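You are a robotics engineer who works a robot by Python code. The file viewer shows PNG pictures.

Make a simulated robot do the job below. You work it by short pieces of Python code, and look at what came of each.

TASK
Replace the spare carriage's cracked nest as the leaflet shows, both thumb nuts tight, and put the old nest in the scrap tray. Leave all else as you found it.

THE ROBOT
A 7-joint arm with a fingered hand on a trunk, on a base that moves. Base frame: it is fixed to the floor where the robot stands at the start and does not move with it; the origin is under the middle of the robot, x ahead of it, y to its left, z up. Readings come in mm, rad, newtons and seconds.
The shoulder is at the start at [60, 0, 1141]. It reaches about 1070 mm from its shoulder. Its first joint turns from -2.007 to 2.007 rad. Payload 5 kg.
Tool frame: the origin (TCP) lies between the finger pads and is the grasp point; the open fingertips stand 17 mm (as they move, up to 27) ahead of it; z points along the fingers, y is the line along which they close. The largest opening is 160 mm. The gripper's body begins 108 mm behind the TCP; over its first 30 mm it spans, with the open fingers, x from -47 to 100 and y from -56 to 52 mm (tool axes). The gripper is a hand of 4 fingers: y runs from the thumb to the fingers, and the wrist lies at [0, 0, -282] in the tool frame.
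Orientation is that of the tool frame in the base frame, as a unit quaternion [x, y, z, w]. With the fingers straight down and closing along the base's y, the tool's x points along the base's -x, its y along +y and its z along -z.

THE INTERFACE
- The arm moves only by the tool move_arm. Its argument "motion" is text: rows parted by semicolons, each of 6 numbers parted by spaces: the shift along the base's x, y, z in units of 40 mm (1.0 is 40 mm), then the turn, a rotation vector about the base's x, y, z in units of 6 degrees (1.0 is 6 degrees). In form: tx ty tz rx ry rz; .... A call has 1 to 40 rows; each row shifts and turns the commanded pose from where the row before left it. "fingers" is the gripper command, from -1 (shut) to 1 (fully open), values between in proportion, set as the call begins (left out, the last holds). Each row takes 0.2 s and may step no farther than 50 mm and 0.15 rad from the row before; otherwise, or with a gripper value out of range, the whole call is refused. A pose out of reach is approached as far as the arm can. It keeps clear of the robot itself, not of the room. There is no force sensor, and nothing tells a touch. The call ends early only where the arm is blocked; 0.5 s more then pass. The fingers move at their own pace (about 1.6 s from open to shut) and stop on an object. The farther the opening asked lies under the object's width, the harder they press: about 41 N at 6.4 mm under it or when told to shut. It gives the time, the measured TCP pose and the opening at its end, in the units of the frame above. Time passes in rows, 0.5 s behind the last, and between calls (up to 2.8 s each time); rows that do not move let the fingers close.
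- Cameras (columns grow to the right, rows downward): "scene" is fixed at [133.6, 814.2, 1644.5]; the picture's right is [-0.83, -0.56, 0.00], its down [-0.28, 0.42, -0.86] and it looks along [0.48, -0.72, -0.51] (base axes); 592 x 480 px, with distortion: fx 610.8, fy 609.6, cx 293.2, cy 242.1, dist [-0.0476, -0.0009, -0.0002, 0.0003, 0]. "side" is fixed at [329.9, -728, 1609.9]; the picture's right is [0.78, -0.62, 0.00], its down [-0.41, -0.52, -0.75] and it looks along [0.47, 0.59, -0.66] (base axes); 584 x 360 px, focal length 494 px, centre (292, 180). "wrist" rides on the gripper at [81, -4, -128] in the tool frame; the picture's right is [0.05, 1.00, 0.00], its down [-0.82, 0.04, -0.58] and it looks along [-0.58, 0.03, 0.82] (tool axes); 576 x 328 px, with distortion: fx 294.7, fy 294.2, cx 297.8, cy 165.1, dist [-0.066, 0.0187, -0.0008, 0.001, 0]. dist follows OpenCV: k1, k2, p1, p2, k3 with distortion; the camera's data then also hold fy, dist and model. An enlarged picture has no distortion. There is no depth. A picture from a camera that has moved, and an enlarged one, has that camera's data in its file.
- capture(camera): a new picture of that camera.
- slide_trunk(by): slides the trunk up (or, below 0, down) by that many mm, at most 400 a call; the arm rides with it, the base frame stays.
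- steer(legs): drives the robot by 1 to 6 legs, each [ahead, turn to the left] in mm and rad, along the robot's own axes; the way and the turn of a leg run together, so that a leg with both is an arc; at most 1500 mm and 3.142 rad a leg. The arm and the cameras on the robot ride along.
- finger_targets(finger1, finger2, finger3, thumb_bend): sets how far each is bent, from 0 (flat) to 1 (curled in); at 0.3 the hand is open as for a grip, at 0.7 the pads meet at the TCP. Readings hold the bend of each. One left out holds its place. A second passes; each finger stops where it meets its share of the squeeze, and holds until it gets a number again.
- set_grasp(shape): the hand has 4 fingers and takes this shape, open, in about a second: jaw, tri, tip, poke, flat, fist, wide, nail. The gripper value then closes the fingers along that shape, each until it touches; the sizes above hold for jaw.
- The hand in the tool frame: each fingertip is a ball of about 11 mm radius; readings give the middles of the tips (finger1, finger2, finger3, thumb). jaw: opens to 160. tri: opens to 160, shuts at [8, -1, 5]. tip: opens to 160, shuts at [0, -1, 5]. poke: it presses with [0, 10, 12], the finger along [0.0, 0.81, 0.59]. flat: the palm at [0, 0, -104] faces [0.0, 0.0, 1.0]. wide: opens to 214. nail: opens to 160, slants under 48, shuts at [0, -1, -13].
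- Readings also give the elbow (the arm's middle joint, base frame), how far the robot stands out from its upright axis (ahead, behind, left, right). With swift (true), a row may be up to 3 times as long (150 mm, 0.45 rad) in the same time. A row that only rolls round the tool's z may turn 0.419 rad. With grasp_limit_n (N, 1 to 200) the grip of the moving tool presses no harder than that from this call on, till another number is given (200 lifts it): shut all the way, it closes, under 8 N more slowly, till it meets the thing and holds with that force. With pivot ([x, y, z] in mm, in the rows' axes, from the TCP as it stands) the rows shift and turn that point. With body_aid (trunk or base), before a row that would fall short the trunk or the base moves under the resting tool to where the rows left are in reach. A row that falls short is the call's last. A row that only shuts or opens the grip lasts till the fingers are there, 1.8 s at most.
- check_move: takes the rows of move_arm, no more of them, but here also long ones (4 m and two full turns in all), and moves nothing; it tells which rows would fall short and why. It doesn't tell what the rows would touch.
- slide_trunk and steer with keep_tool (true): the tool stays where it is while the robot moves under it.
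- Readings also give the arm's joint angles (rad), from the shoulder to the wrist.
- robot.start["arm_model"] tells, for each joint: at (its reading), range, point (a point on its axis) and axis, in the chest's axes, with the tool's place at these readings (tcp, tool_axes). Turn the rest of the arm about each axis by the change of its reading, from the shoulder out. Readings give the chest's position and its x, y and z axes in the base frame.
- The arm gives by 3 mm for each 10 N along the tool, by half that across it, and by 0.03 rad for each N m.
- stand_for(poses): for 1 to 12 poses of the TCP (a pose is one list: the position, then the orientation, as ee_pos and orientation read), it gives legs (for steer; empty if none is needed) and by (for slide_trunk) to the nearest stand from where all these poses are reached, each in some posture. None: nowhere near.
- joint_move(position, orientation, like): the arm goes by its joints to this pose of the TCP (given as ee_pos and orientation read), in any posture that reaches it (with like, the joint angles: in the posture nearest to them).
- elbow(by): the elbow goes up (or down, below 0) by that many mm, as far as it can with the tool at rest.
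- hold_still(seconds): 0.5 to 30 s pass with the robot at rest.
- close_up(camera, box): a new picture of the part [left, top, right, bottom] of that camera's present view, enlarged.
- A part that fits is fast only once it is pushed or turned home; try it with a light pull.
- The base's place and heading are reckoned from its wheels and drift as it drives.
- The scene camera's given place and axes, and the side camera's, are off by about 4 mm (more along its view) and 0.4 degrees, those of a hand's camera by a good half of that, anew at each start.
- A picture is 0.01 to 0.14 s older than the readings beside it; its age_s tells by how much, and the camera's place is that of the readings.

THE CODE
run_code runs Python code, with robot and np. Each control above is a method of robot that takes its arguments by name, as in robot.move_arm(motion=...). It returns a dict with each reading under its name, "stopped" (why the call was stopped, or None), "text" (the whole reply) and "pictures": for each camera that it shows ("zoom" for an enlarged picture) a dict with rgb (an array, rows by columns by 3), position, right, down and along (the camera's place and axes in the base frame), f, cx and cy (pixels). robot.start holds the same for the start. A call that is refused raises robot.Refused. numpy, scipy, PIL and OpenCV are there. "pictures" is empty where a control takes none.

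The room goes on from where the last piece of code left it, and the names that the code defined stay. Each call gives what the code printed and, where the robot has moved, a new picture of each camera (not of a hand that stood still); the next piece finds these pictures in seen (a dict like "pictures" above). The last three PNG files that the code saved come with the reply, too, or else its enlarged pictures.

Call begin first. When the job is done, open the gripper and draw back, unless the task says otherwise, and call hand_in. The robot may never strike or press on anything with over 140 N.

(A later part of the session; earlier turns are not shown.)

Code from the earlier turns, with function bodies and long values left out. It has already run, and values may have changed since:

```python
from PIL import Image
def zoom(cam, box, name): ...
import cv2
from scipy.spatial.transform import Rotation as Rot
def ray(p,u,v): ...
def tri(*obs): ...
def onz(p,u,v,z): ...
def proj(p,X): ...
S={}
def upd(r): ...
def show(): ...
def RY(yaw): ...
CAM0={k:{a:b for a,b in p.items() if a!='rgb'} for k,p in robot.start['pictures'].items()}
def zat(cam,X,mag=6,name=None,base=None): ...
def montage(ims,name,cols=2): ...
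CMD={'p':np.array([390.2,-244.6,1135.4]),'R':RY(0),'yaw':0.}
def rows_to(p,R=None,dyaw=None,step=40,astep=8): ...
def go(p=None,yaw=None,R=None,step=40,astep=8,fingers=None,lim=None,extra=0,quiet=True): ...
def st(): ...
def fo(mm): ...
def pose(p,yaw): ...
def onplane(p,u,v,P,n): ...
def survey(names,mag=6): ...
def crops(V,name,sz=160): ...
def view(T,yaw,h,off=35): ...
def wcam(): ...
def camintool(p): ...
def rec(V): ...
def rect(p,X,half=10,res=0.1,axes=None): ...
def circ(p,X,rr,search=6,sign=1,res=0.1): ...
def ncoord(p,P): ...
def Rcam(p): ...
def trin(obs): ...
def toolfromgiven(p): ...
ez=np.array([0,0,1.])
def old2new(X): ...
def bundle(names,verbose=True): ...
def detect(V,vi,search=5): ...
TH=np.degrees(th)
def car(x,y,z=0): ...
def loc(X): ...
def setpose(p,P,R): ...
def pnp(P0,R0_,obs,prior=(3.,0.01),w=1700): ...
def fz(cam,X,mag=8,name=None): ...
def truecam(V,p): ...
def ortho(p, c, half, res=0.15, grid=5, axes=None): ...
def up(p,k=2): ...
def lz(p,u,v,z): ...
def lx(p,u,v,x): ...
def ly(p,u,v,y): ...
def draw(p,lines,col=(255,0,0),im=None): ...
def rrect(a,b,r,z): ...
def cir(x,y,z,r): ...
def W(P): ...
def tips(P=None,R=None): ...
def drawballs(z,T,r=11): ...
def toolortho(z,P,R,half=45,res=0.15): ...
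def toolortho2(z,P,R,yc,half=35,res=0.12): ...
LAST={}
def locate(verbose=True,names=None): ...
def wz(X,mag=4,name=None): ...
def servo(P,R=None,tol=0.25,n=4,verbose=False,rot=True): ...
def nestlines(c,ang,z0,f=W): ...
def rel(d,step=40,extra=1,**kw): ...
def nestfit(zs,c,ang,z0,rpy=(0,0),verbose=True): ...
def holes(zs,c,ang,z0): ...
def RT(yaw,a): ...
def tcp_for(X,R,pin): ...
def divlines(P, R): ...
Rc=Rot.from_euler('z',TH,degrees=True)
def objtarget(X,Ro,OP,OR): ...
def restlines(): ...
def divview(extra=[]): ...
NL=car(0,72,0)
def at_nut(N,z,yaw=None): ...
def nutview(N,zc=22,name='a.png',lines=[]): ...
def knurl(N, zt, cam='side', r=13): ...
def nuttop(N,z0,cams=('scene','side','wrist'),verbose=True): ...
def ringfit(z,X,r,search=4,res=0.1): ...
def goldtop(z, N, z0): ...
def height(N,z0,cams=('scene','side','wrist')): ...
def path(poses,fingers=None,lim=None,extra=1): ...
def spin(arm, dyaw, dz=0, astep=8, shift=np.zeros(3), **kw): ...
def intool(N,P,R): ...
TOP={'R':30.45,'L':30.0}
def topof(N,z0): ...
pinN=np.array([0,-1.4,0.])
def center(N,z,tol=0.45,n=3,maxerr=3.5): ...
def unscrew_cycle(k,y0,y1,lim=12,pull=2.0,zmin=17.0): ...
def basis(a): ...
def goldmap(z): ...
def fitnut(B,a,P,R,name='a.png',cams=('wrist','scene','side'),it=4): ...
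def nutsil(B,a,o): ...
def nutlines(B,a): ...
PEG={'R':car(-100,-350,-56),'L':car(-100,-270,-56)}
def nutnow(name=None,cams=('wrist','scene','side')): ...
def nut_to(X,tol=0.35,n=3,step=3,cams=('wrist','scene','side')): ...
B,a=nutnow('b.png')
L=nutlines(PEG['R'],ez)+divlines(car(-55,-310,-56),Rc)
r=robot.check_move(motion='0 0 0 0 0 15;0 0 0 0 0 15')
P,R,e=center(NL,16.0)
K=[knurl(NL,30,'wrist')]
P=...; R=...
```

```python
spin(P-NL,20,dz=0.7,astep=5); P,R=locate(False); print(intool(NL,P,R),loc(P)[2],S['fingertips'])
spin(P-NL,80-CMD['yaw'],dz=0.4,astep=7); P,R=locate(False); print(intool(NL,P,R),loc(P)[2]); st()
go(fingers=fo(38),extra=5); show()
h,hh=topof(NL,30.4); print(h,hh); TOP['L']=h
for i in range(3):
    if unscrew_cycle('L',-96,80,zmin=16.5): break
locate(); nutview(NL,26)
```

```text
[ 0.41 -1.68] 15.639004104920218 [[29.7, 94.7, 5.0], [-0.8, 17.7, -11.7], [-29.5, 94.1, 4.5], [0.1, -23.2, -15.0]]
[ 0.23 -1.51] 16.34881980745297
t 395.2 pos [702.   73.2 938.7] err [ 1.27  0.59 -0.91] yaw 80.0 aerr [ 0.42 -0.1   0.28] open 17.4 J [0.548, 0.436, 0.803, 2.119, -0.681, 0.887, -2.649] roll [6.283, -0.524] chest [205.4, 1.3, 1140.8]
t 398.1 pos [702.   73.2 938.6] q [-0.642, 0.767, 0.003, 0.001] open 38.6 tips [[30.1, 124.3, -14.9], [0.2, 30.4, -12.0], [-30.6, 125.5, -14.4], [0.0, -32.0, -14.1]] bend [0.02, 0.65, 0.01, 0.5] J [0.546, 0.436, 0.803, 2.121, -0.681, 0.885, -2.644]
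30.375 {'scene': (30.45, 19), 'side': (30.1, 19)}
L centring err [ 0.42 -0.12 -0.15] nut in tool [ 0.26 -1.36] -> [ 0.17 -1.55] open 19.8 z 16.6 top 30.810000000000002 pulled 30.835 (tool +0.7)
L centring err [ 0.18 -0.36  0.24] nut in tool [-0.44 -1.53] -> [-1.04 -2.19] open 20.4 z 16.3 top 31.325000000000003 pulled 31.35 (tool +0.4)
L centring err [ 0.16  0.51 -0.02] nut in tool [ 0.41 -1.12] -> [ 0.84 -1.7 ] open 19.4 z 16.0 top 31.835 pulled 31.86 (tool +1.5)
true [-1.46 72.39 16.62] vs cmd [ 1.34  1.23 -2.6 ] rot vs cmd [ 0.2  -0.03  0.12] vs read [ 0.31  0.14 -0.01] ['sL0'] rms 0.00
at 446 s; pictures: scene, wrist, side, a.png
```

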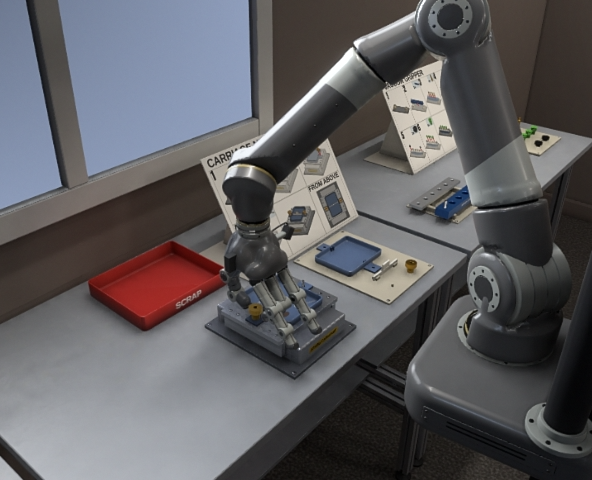

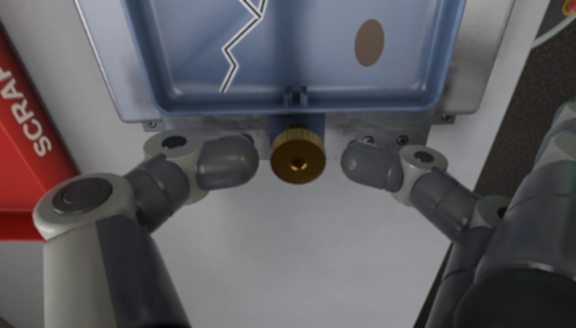

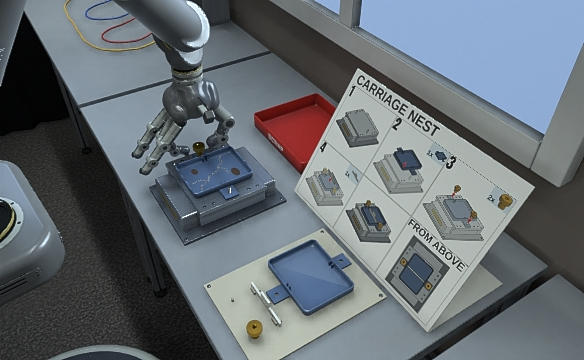

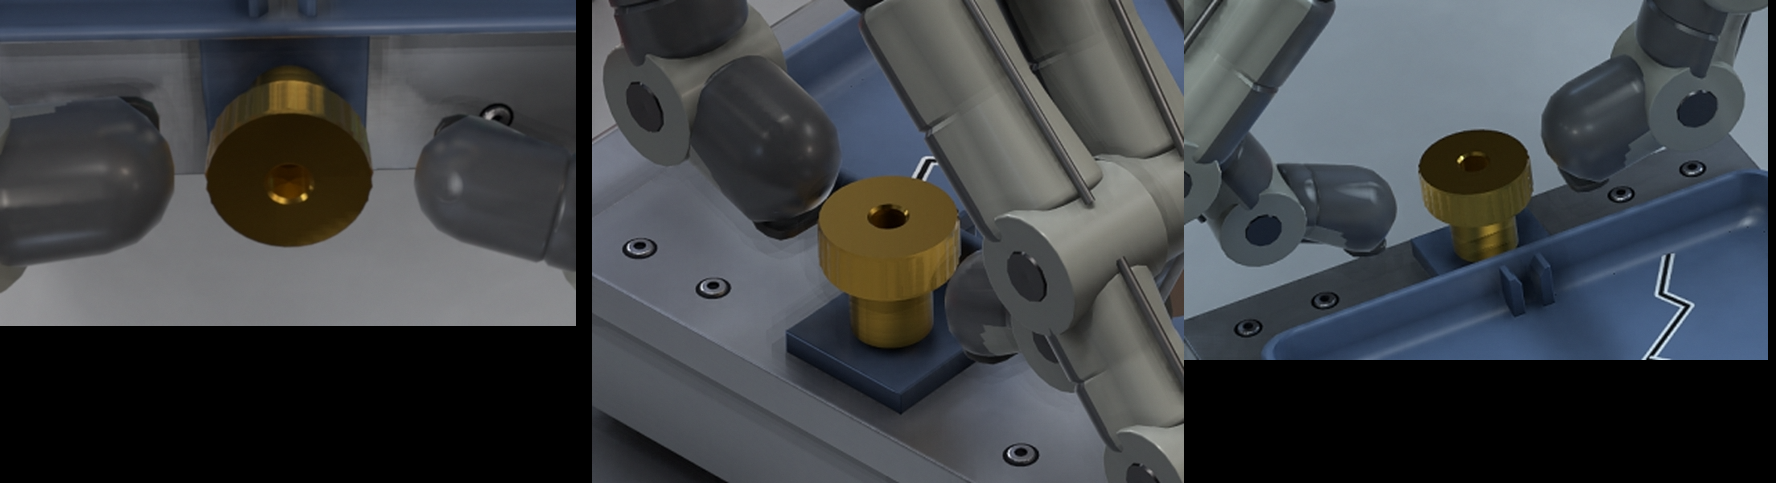

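```python
for i in range(7):
    fr=unscrew_cycle('L',-96,80,zmin=17.2); st()
    if fr: break
locate(); nutview(NL,26)
```

```text
L centring err [-0.05 -0.33  0.35] nut in tool [-0.01 -1.83] -> [-0.08 -1.83] open 19.9 z 17.0 top 32.285000000000004 pulled 32.32 (tool +1.2)
t 462.3 pos [702.2  72.9 939.6] err [ 1.6   0.77 -2.63] yaw 80.0 aerr [0.02 0.07 0.26] open 38.1 J [0.595, 0.461, 0.867, 2.115, -0.738, 0.915, -2.611] roll [6.283, -0.524] chest [204.2, -0.3, 1142.0]
L centring err [-0.64 -0.04  0.12] nut in tool [ 0.02 -2.06] -> [-0.13 -2.4 ] open 21.1 z 16.0 top 32.845 pulled 32.845000000000006 (tool +1.2)
t 478.5 pos [702.4  73.2 938.1] err [ 2.51  1.39 -3.8 ] yaw 80.0 aerr [0.11 0.14 0.26] open 38.4 J [0.618, 0.475, 0.892, 2.119, -0.761, 0.916, -2.597] roll [6.283, -0.524] chest [204.2, -0.3, 1142.5]
L centring err [-0.27 -0.25  0.13] nut in tool [-0.22 -1.9 ] -> [-0.73 -2.38] open 21.2 z 16.8 top 33.330000000000005 pulled 33.355 (tool +0.4)
t 494.5 pos [701.1  73.6 938.3] err [ 1.46  2.44 -4.99] yaw 80.0 aerr [ 0.1  -0.02  0.26] open 37.9 J [0.639, 0.48, 0.916, 2.122, -0.775, 0.92, -2.588] roll [6.283, -0.524] chest [205.2, 0.8, 1141.5]
Traceback (most recent call last):
  File "code58", line 3, in <module>
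    fr=unscrew_cycle('L',-96,80,zmin=17.2); st()
  File "code48", line 15, in unscrew_cycle
    P,R,e=center(N,z)
          ~~~~~~^^^^^
  File "code48", line 5, in center
    if np.linalg.norm(P-CMD['p'])>5 or np.degrees((R*CMD['R'].inv()).magnitude())>1.5: raise RuntimeError('off mark %s'%(P-CMD['p']))
                                                                                       ^^^^^^^^^^^^^^^^^^^^^^^^^^^^^^^^^^^^^^^^^^^^^^
RuntimeError: off mark [ 2.26  0.94 -4.41]
at 499 s; pictures: scene, wrist, side, 2062_zoom.png, 2063_zoom.png, 2064_zoom.png
```

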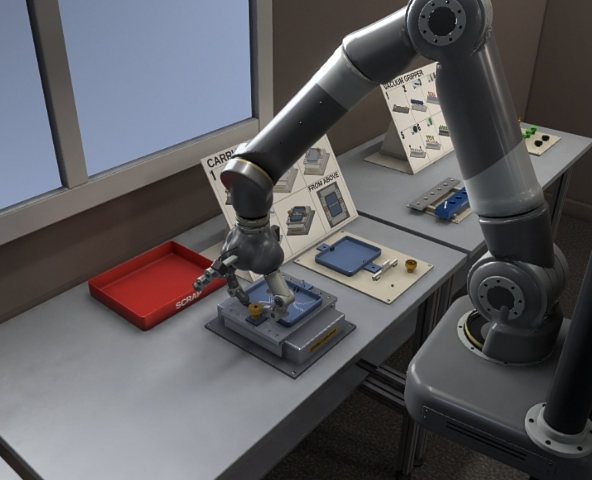

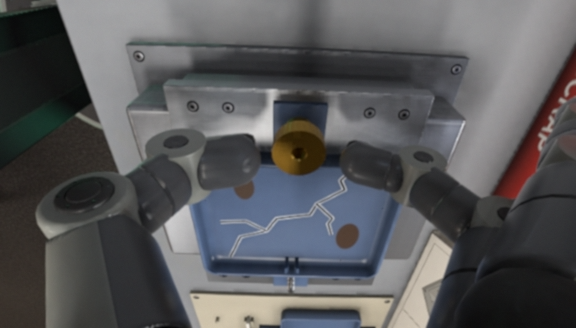

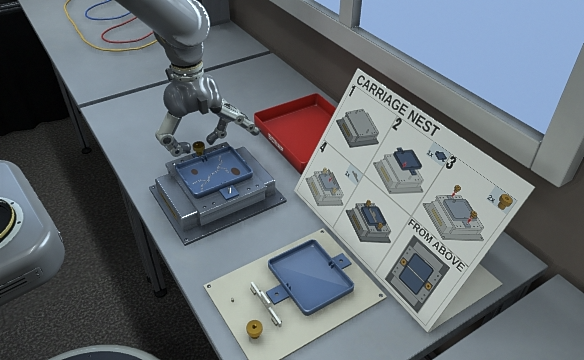

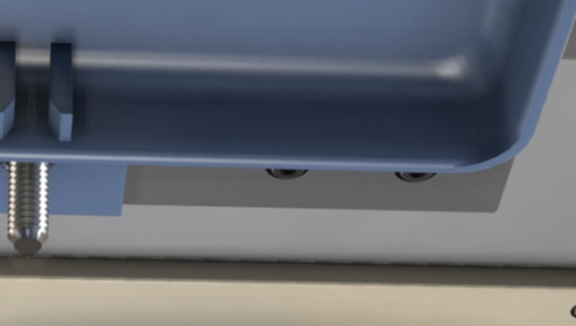

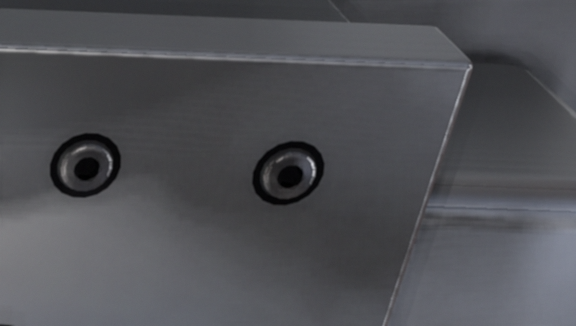

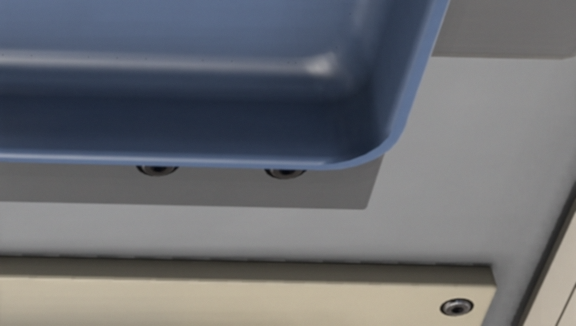

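```python
def center(N,z,tol=0.45,n=3):
    for i in range(n+1):
        P,R=locate(False); e=at_nut(N,z)-P
        er=RY(CMD['yaw'])*R.inv()
        if np.linalg.norm(e[:2])>4.5 or np.degrees(er.magnitude())>1.8: raise RuntimeError('off mark %s %s'%(e,np.degrees(er.as_rotvec())))
        CMD['p']=P.copy()
        if (np.linalg.norm(e[:2])<tol and abs(e[2])<0.5 and np.degrees(er.magnitude())<0.5) or i==n: break
        go(CMD['p']+e*(1.0 if i==0 else 0.8),R=er*CMD['R'] if np.degrees(er.magnitude())>0.45 else None,step=4,extra=1)
    return P,R,e
for i in range(4):
    fr=unscrew_cycle('L',-96,80,zmin=17.2); st()
    if fr: break
locate(); nutview(NL,26)
```

```text
L centring err [0.21 0.48 0.32] nut in tool [ 0.16 -1.39] -> [-0.29 -1.58] open 20.6 z 17.3 top 33.805 pulled 33.805 (tool +0.5)
t 511.1 pos [702.   73.3 938.6] err [-0.44  0.58 -0.82] yaw 80.0 aerr [0.02 0.07 0.42] open 38.6 J [0.646, 0.49, 0.93, 2.119, -0.798, 0.93, -2.574] roll [6.283, -0.524] chest [205.5, 0.1, 1140.6]
L centring err [-0.22 -0.74  0.16] nut in tool [-0.7  -1.68] -> [-1.49 -2.09] open 19.6 z 17.0 top 34.115 pulled 34.715 (tool +1.3)
   may be free {'scene': (34.29, 19), 'side': (33.74, 19)} {'scene': (34.99, 19), 'side': (34.24, 19)}
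t 525.9 pos [702.5  72.3 939.2] err [ 0.47 -0.03 -0.38] yaw 80.0 aerr [0.04 0.23 0.26] open 19.5 J [0.661, 0.496, 0.944, 2.119, -0.805, 0.937, -2.574] roll [6.283, -0.524] chest [205.5, 0.1, 1139.9]
true [-2.08 70.64 16.9 ] vs cmd [-0.26 -0.84 -0.63] rot vs cmd [0.03 0.18 0.35] vs read [ 0.13 -0.64 -0.43] ['sL1'] rms 0.01
at 526 s; pictures: scene, wrist, side, a.png
```

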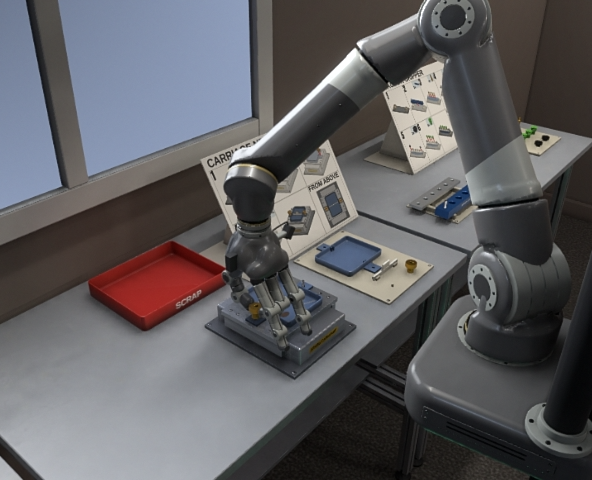

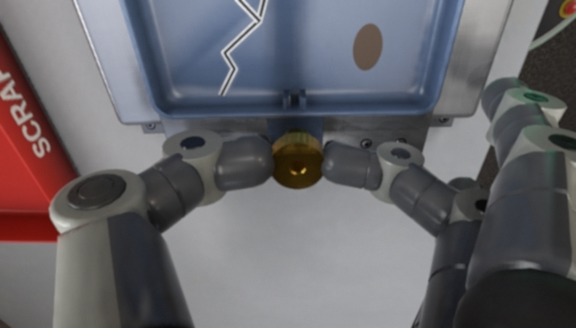

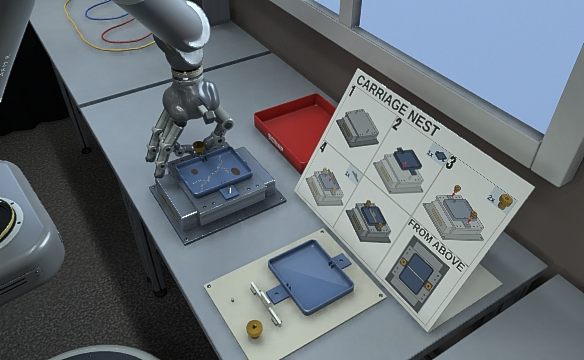

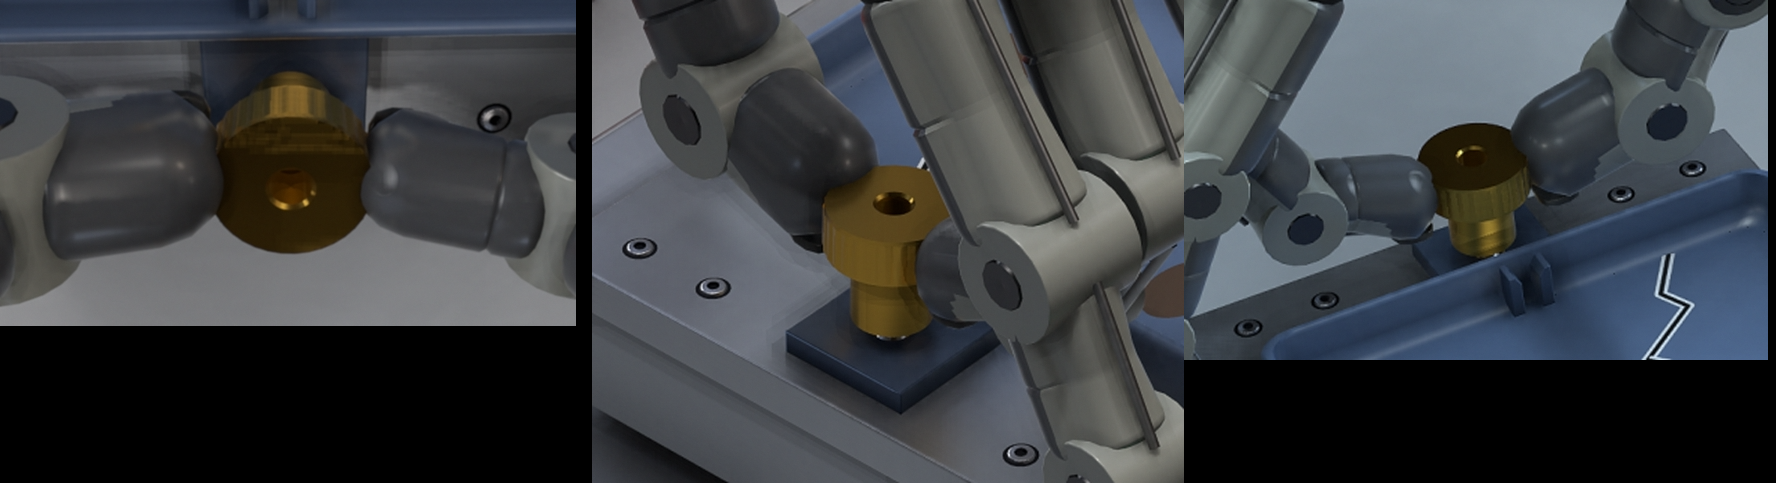

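```python
P,R=locate(False); HN={'B':R.inv().apply(NL+ez*9-P),'a':R.inv().apply(ez)}
rel([0.4,0.6,3],step=1.0); B,a=nutnow()
if loc(B)[2]>10.5:
    rel([0,0,6],step=1.5); B,a=nutnow()
    if loc(B)[2]>16:
        rel([0,0,14],step=2); B,a=nutnow('a.png')
```

```text
nut bottom [-0.57 71.61 11.51] tilt deg [ 0.37 -0.99] pts [24, 28, 30] rms 0.17 | in tool [-1.12 -1.64  8.38] [ 0.77 -0.16]
nut bottom [-0.38 71.32 17.2 ] tilt deg [1.07 1.62] pts [23, 28, 34] rms 0.22 | in tool [-0.45 -1.55  8.7 ] [-1.79 -0.65]
nut bottom [-0.76 70.89 31.12] tilt deg [0.6  1.01] pts [23, 28, 32] rms 0.16 | in tool [-0.64 -1.71  8.63] [-1.18 -0.26]
at 530 s; pictures: scene, wrist, side, a.png
```

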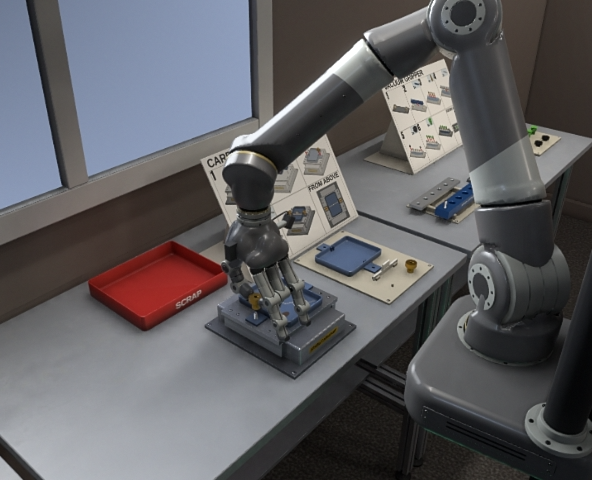

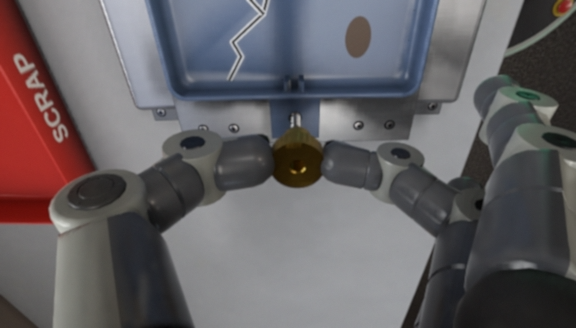

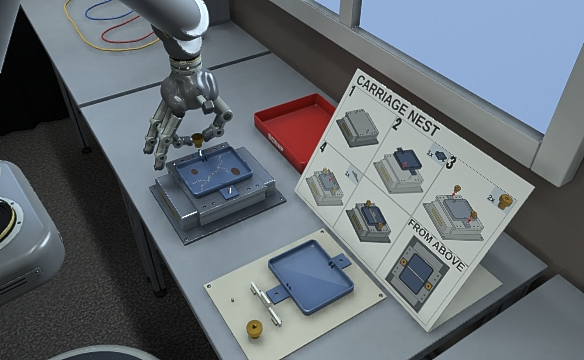

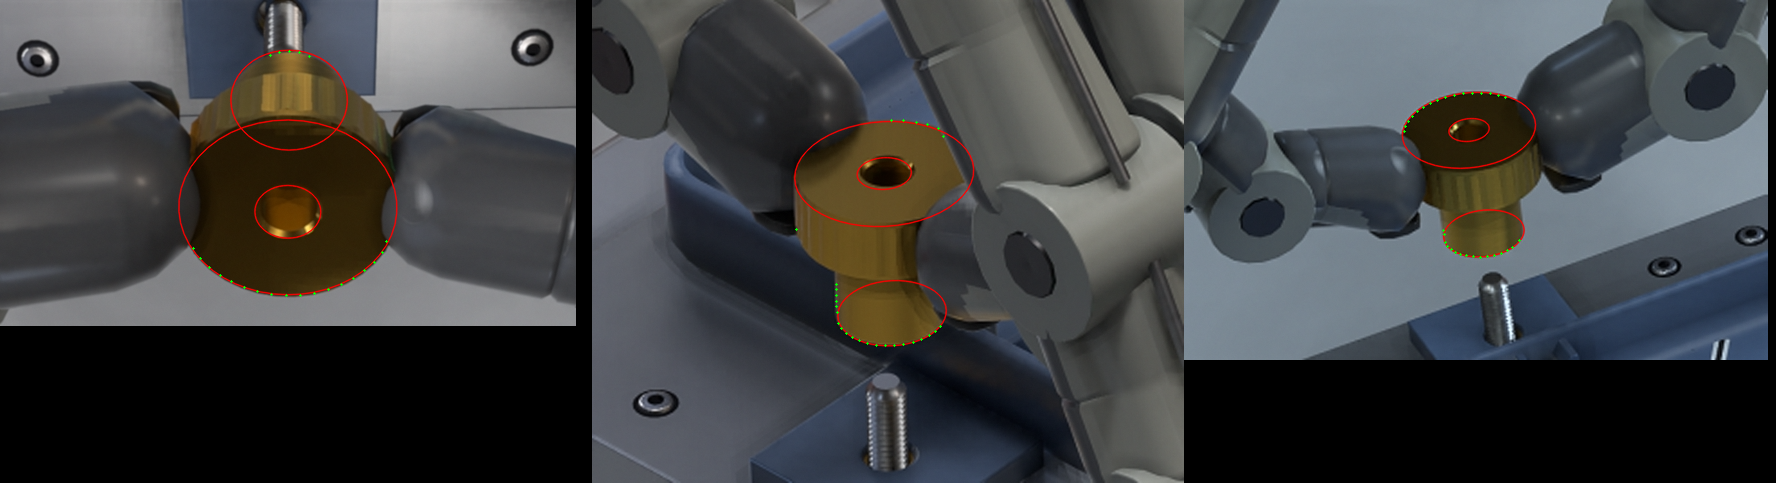

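```python
rel([0,0,35],step=10)
go(car(0,0,78),yaw=-96,step=20,astep=8)
go(car(-60,-200,75),yaw=-200,step=20)
go(car(-100,-270,30),yaw=-276,step=20,extra=1,quiet=False)
P,R=locate()
go(CMD['p']+(PEG['L']+ez*24-R.apply(HN['B']))-P,R=RY(CMD['yaw'])*R.inv()*CMD['R'],step=12,extra=1)
B,a=nutnow(); show()
B,a,e=nut_to(PEG['L']+ez*10.5)
B,a=nutnow('a.png')
```

```text
t 541.8 pos [ 567.6 -257.8  951.9] err [-1.54 -0.6  -0.15] yaw -276.0 aerr [ 0.1  -0.02  0.56] open 19.0 J [0.646, 0.208, -0.082, 2.246, -0.182, 0.803, 2.297] roll [0.698, -5.934] chest [205.6, -0.1, 1140.5]
true [-101.95 -272.19   29.71] vs cmd [-1.95 -2.19 -0.29] rot vs cmd [ 0.03 -0.1   0.58] vs read [ 0.11 -0.11 -0.19] ['sR0', 'sR1', 'b1'] rms 0.12
nut bottom [-100.1  -269.21  -31.37] tilt deg [-0.53 -0.38] pts [34, 43, 35] rms 0.18 | in tool [-0.96 -1.8   8.36] [0.23 0.65]
t 543.3 pos [ 566.5 -256.   898.9] q [-0.668, 0.744, 0.002, 0.0] open 19.0 tips [[29.4, 95.1, 4.3], [0.3, 19.2, -12.0], [-29.4, 98.8, 3.4], [0.0, -23.8, -13.7]] bend [0.27, 0.71, 0.23, 0.55] J [0.639, 0.323, -0.084, 2.272, -0.112, 0.639, 2.332]
nut bottom [-100.08 -269.26  -31.34] tilt deg [-0.74 -0.3 ] pts [33, 43, 34] rms 0.14 | in tool [-0.91 -1.82  8.33] [0.15 0.86]
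nut bottom [ -98.76 -270.24  -45.09] tilt deg [-1.21  0.23] pts [33, 43, 34] rms 0.19 | in tool [-0.73 -2.01  8.03] [-0.35  1.37]
nut bottom [ -99.33 -269.58  -45.54] tilt deg [-0.91 -0.59] pts [33, 43, 34] rms 0.19 | in tool [-0.48 -1.98  7.91] [0.47 1.1 ]
nut bottom [-100.08 -270.07  -45.85] tilt deg [-1.04 -0.42] pts [33, 43, 35] rms 0.17 | in tool [-0.43 -1.98  7.77] [0.3  1.14]
nut bottom [-100.08 -270.06  -45.84] tilt deg [-1.04 -0.42] pts [33, 43, 35] rms 0.17 | in tool [-0.44 -1.98  7.76] [0.31 1.13]
at 546 s; pictures: scene, wrist, side, a.png
```

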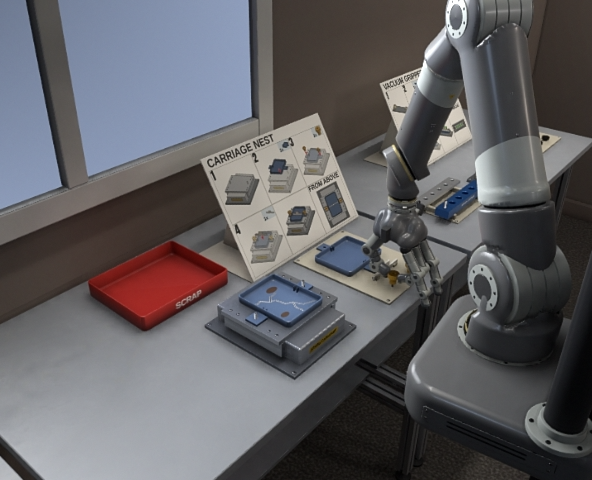

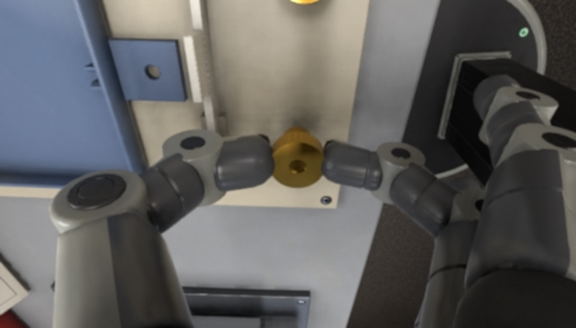

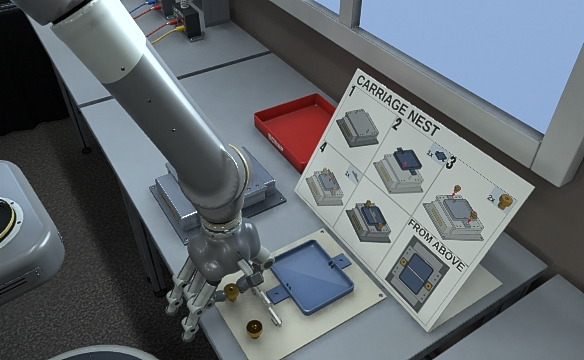

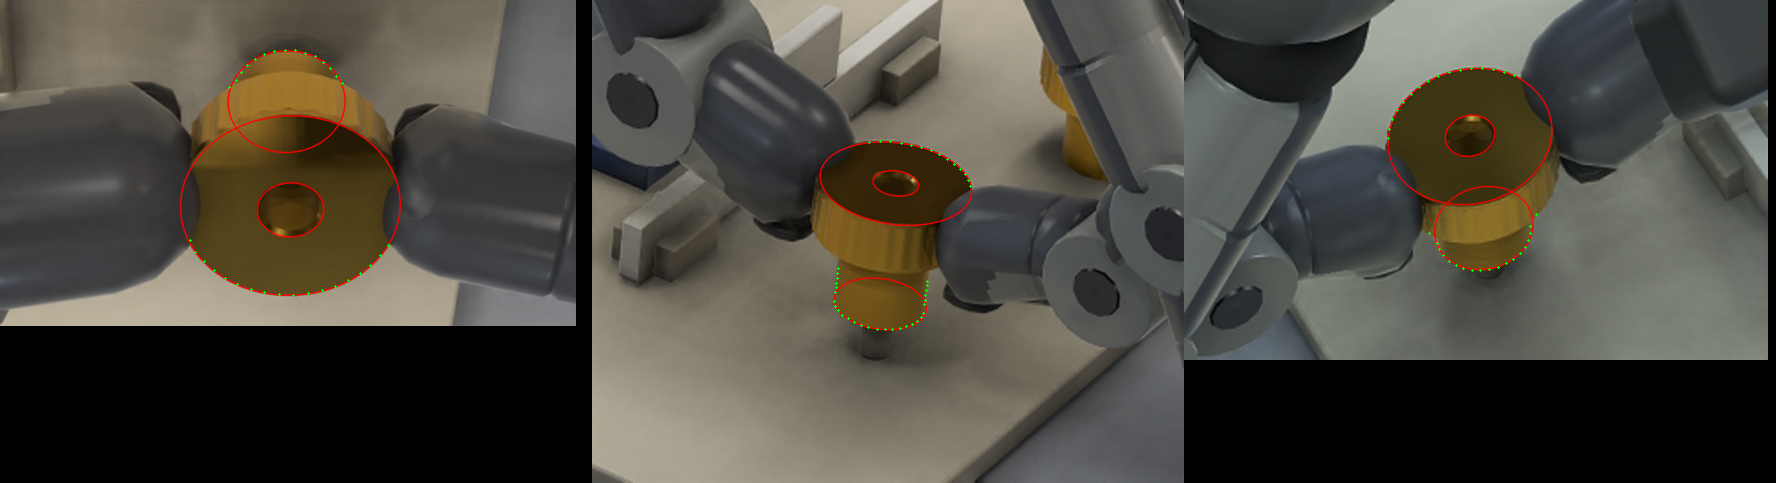

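```python
rel([0.2,0,-5],step=1.2); B,a=nutnow()
if loc(B)[2]<-49.5:
    rel([0,0,-3],step=1.0); B,a=nutnow()
    rel([0,0,-(loc(B)[2]+56)+0.1],step=1.0); B,a=nutnow('b.png')
    if loc(B)[2]<-54.8:
        go(fingers=fo(37),extra=6); show()
        rel([0,0,25],step=5); rel([0,0,85],step=20)
        L=nutlines(PEG['R'],ez)+nutlines(PEG['L'],ez)+divlines(car(-55,-310,-56),Rc)
        go(car(0,-100,100),yaw=-186,step=30)
        montage([draw(z,L) for z in [fz('scene',car(-80,-310,-45),9),fz('side',car(-80,-310,-45),6)]],'a.png')
```

```text
nut bottom [-100.67 -270.43  -50.43] tilt deg [-0.92 -0.65] pts [33, 43, 35] rms 0.19 | in tool [-1.09 -1.88  8.3 ] [0.55 1.08]
nut bottom [-100.52 -270.46  -54.1 ] tilt deg [-0.9  -0.83] pts [33, 43, 35] rms 0.20 | in tool [-0.97 -1.89  8.22] [0.73 1.07]
nut bottom [-100.47 -270.38  -55.34] tilt deg [-1.01 -1.52] pts [33, 44, 35] rms 0.22 | in tool [-0.51 -2.06  7.5 ] [1.36 1.16]
t 551.5 pos [ 567.1 -258.1  874.1] q [-0.668, 0.744, 0.002, 0.0] open 36.4 tips [[30.9, 124.2, -15.1], [0.4, 29.5, -12.4], [-30.4, 125.5, -16.1], [0.3, -31.3, -13.7]] bend [0.02, 0.65, 0.0, 0.51] J [0.644, 0.38, -0.084, 2.278, -0.079, 0.565, 2.334]
at 557 s; pictures: scene, wrist, side, b.png, a.png
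```

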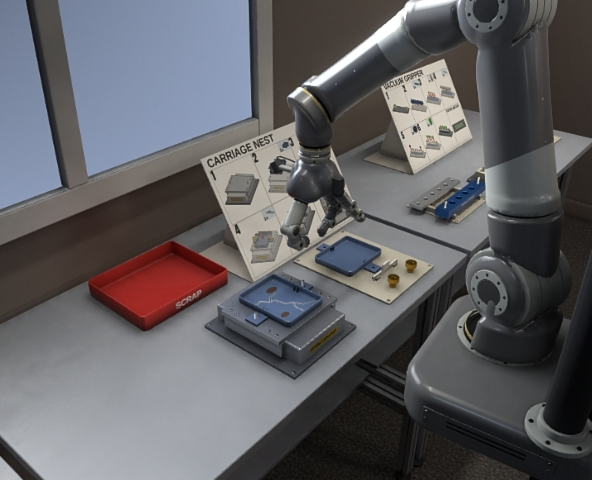

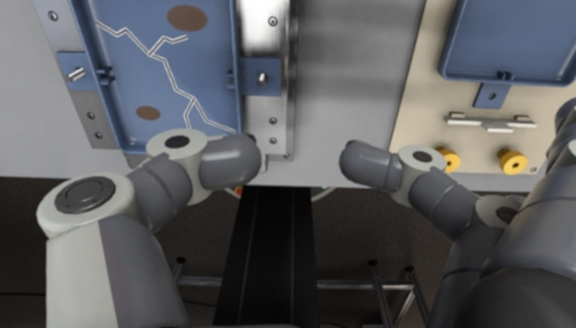

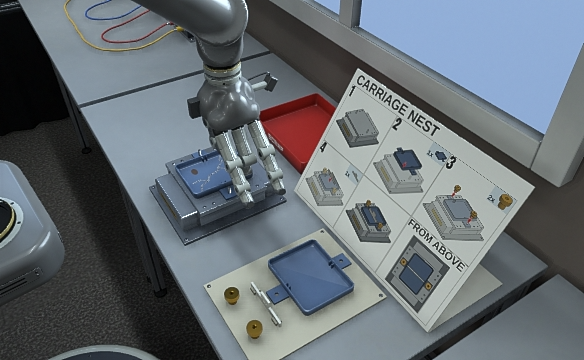

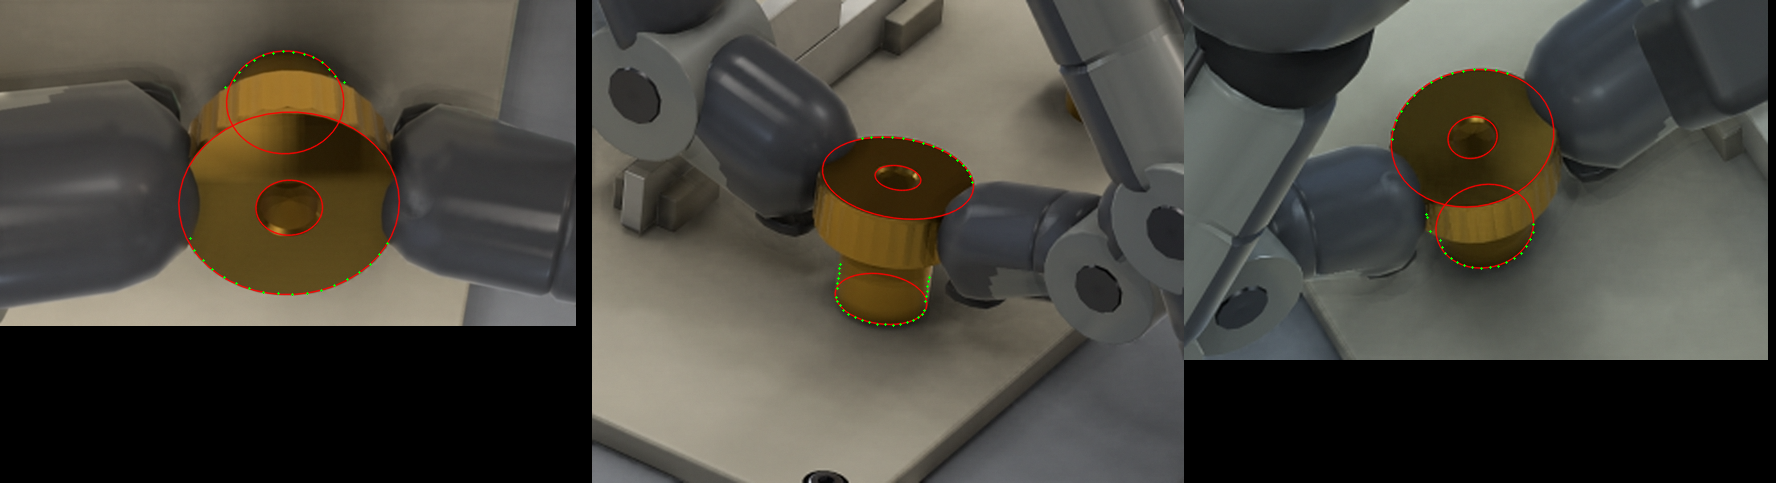

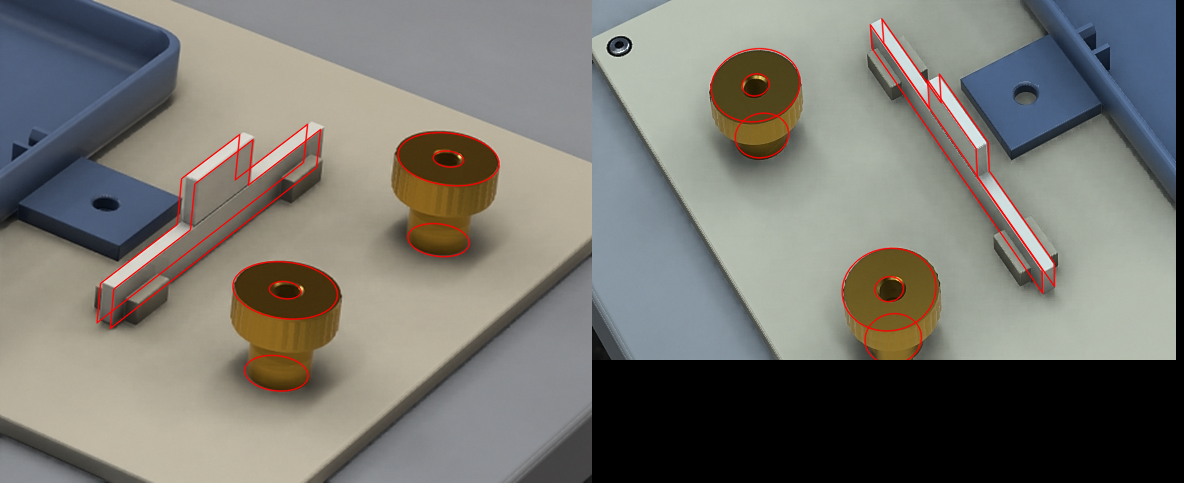

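```python
go(car(0,0,100),yaw=TH-90,step=30)
upd(robot.set_grasp(shape='jaw'))
A=up(fz('scene',[1005,37,875],3.6),1.6); B_=up(fz('side',[985,80,885],5),1.6)
TR=np.array([305,66,-27.])
def traylines(c,a=96,b=121,ang=0,z=-27):
    Rz=Rot.from_euler('z',ang,degrees=True); return [W(Rz.apply(rrect(a,b,10,z))+[c[0],c[1],0])]
print(loc(tri((CAM0['scene'],89,282),(CAM0['side'],316,94))[0]),loc(tri((CAM0['scene'],144,318),(CAM0['side'],255,114))[0]))
Image.fromarray(draw(A,traylines(TR),(0,255,0))).save('a.png');Image.fromarray(draw(B_,traylines(TR),(0,255,0))).save('b.png')
```

```text
[391.93 184.48 -23.65] [201.59 186.67 -24.72]
at 561 s; pictures: scene, wrist, side, a.png, b.png
```

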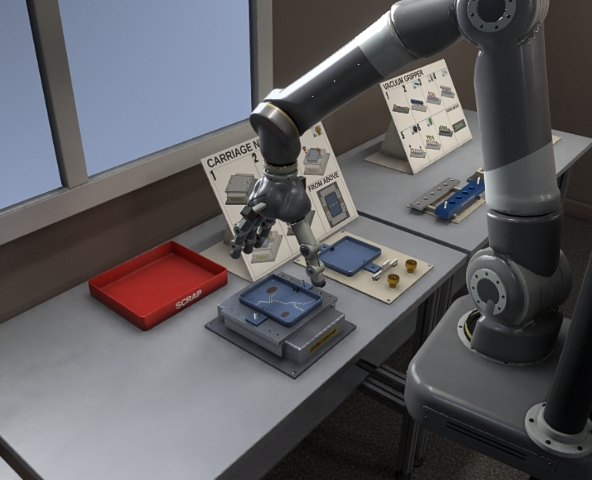

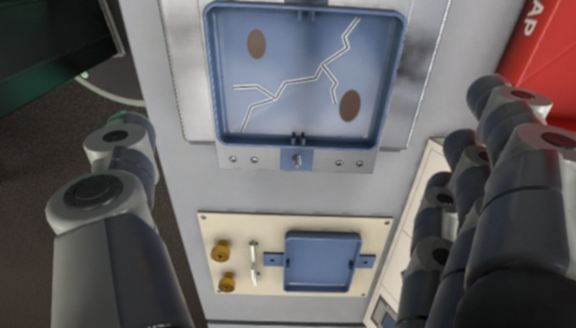

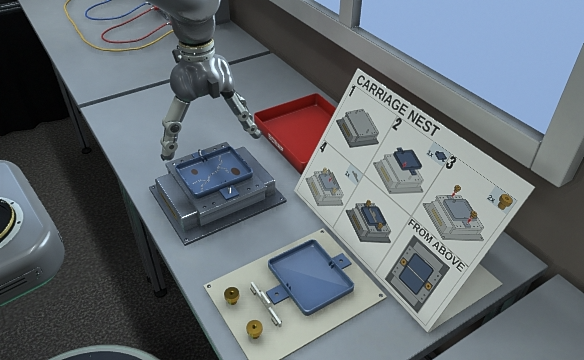

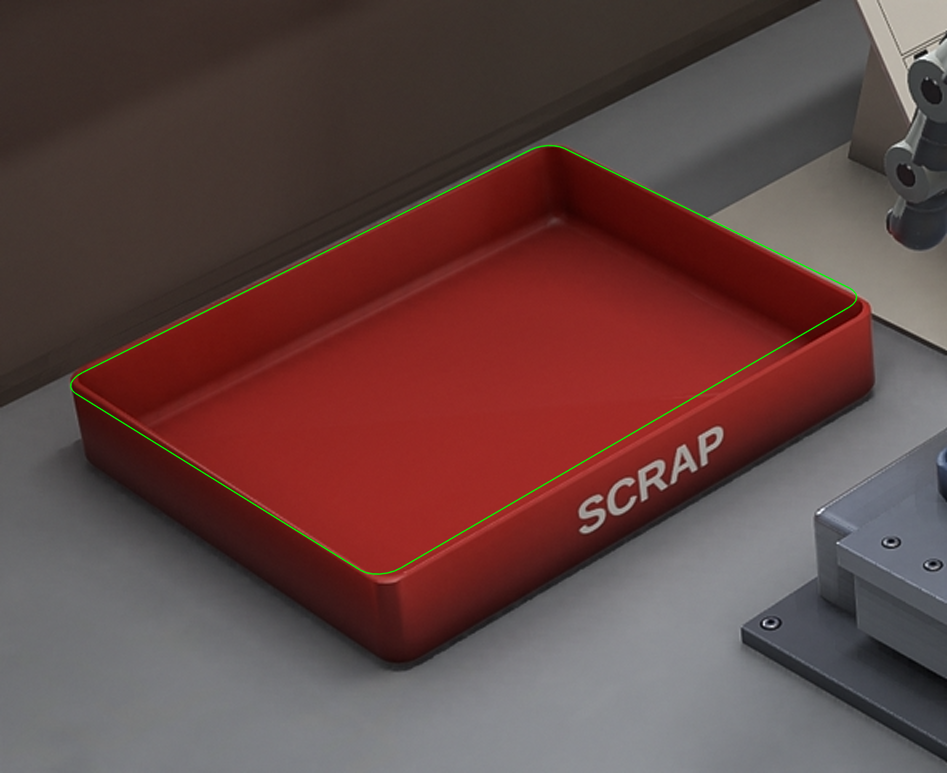

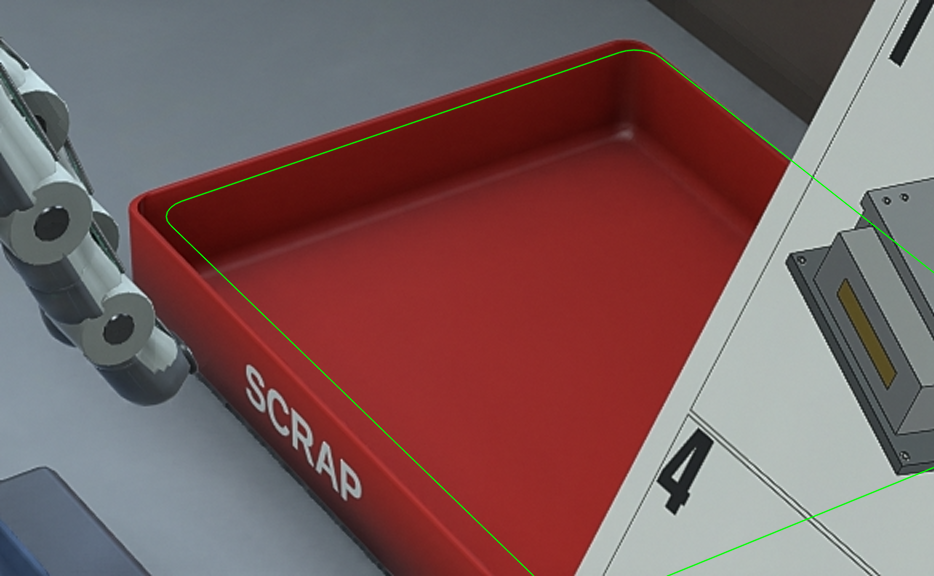

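```python
for z in (-22,-24): print([lz(A,*uv,z) for uv in [(70,380),(380,584),(872,305),(552,144)]],[lz(B_,*uv,z) for uv in [(131,204),(632,39)]])
montage([draw(z,traylines([297,69],100,120,0,-22),(0,255,0)) for z in (A,B_)],'b.png')
def servo2(X,tol=0.45,n=3,step=6):
    for i in range(n+1):
        P,R=locate(False); e=X-P; er=RY(CMD['yaw'])*R.inv(); CMD['p']=P.copy()
        if (np.linalg.norm(e[:2])<tol and abs(e[2])<0.5 and np.degrees(er.magnitude())<0.35) or i==n: break
        go(CMD['p']+e*(1.0 if i==0 else 0.8),R=er*CMD['R'] if np.degrees(er.magnitude())>0.3 else None,step=step,extra=1)
    print('at',loc(P),'err',loc(P)-loc(X),np.degrees(er.as_rotvec()),LAST['n']); return P,R
servo2(car(0.5,0,40),step=15,n=1)
P,R=servo2(car(0.5,0,17.8),step=4)
go(fingers=fo(146),lim=15,extra=3)
go(fingers=-1,lim=15,extra=6); show(); P,R=locate()
L=nestlines([0,0],0,0)
montage([draw(z,L) for z in [wz(car(0,0,10),1.5),fz('scene',car(0,0,10),5),fz('side',car(0,0,10),5)]],'a.png',3)
```

```text
[array([392.84, 186.91, -22.  ]), array([201.14, 191.43, -22.  ]), array([197.11, -46.47, -22.  ]), array([390.34, -48.55, -22.  ])] [array([200.7 , 187.26, -22.  ]), array([394.68, 184.88, -22.  ])]
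[array([395.64, 185.4 , -24.  ]), array([203.42, 189.93, -24.  ]), array([199.38, -48.61, -24.  ]), array([393.14, -50.69, -24.  ])] [array([202.09, 189.94, -24.  ]), array([396.62, 187.55, -24.  ])]
at [ 1.27 -1.11 38.81] err [ 0.77 -1.11 -1.19] [-0.09 -0.12  0.07] 6
at [ 0.61  0.77 17.85] err [0.11 0.77 0.05] [-0.08 -0.11  0.07] 5
t 568.8 pos [697.9   1.8 939.9] q [0.743, 0.669, 0.0, -0.002] open 129.7 tips [[29.6, 74.3, 6.5], [-0.4, 74.7, 6.4], [-30.7, 74.7, 5.6], [0.0, -80.1, 3.8]] bend [0.38, 0.38, 0.38, 0.37] J [0.4, 0.326, 0.433, 2.15, -0.421, 0.822, 0.073]
true [ 1.02  0.82 17.69] vs cmd [ 0.42  0.05 -0.15] rot vs cmd [-0.22  0.14  0.39] vs read [-0.22  0.44  0.77] ['sR0', 'sR1', 'sR2', 'sR3', 'b0', 'b1'] rms 0.13
at 569 s; pictures: scene, wrist, side, b.png, a.png
```

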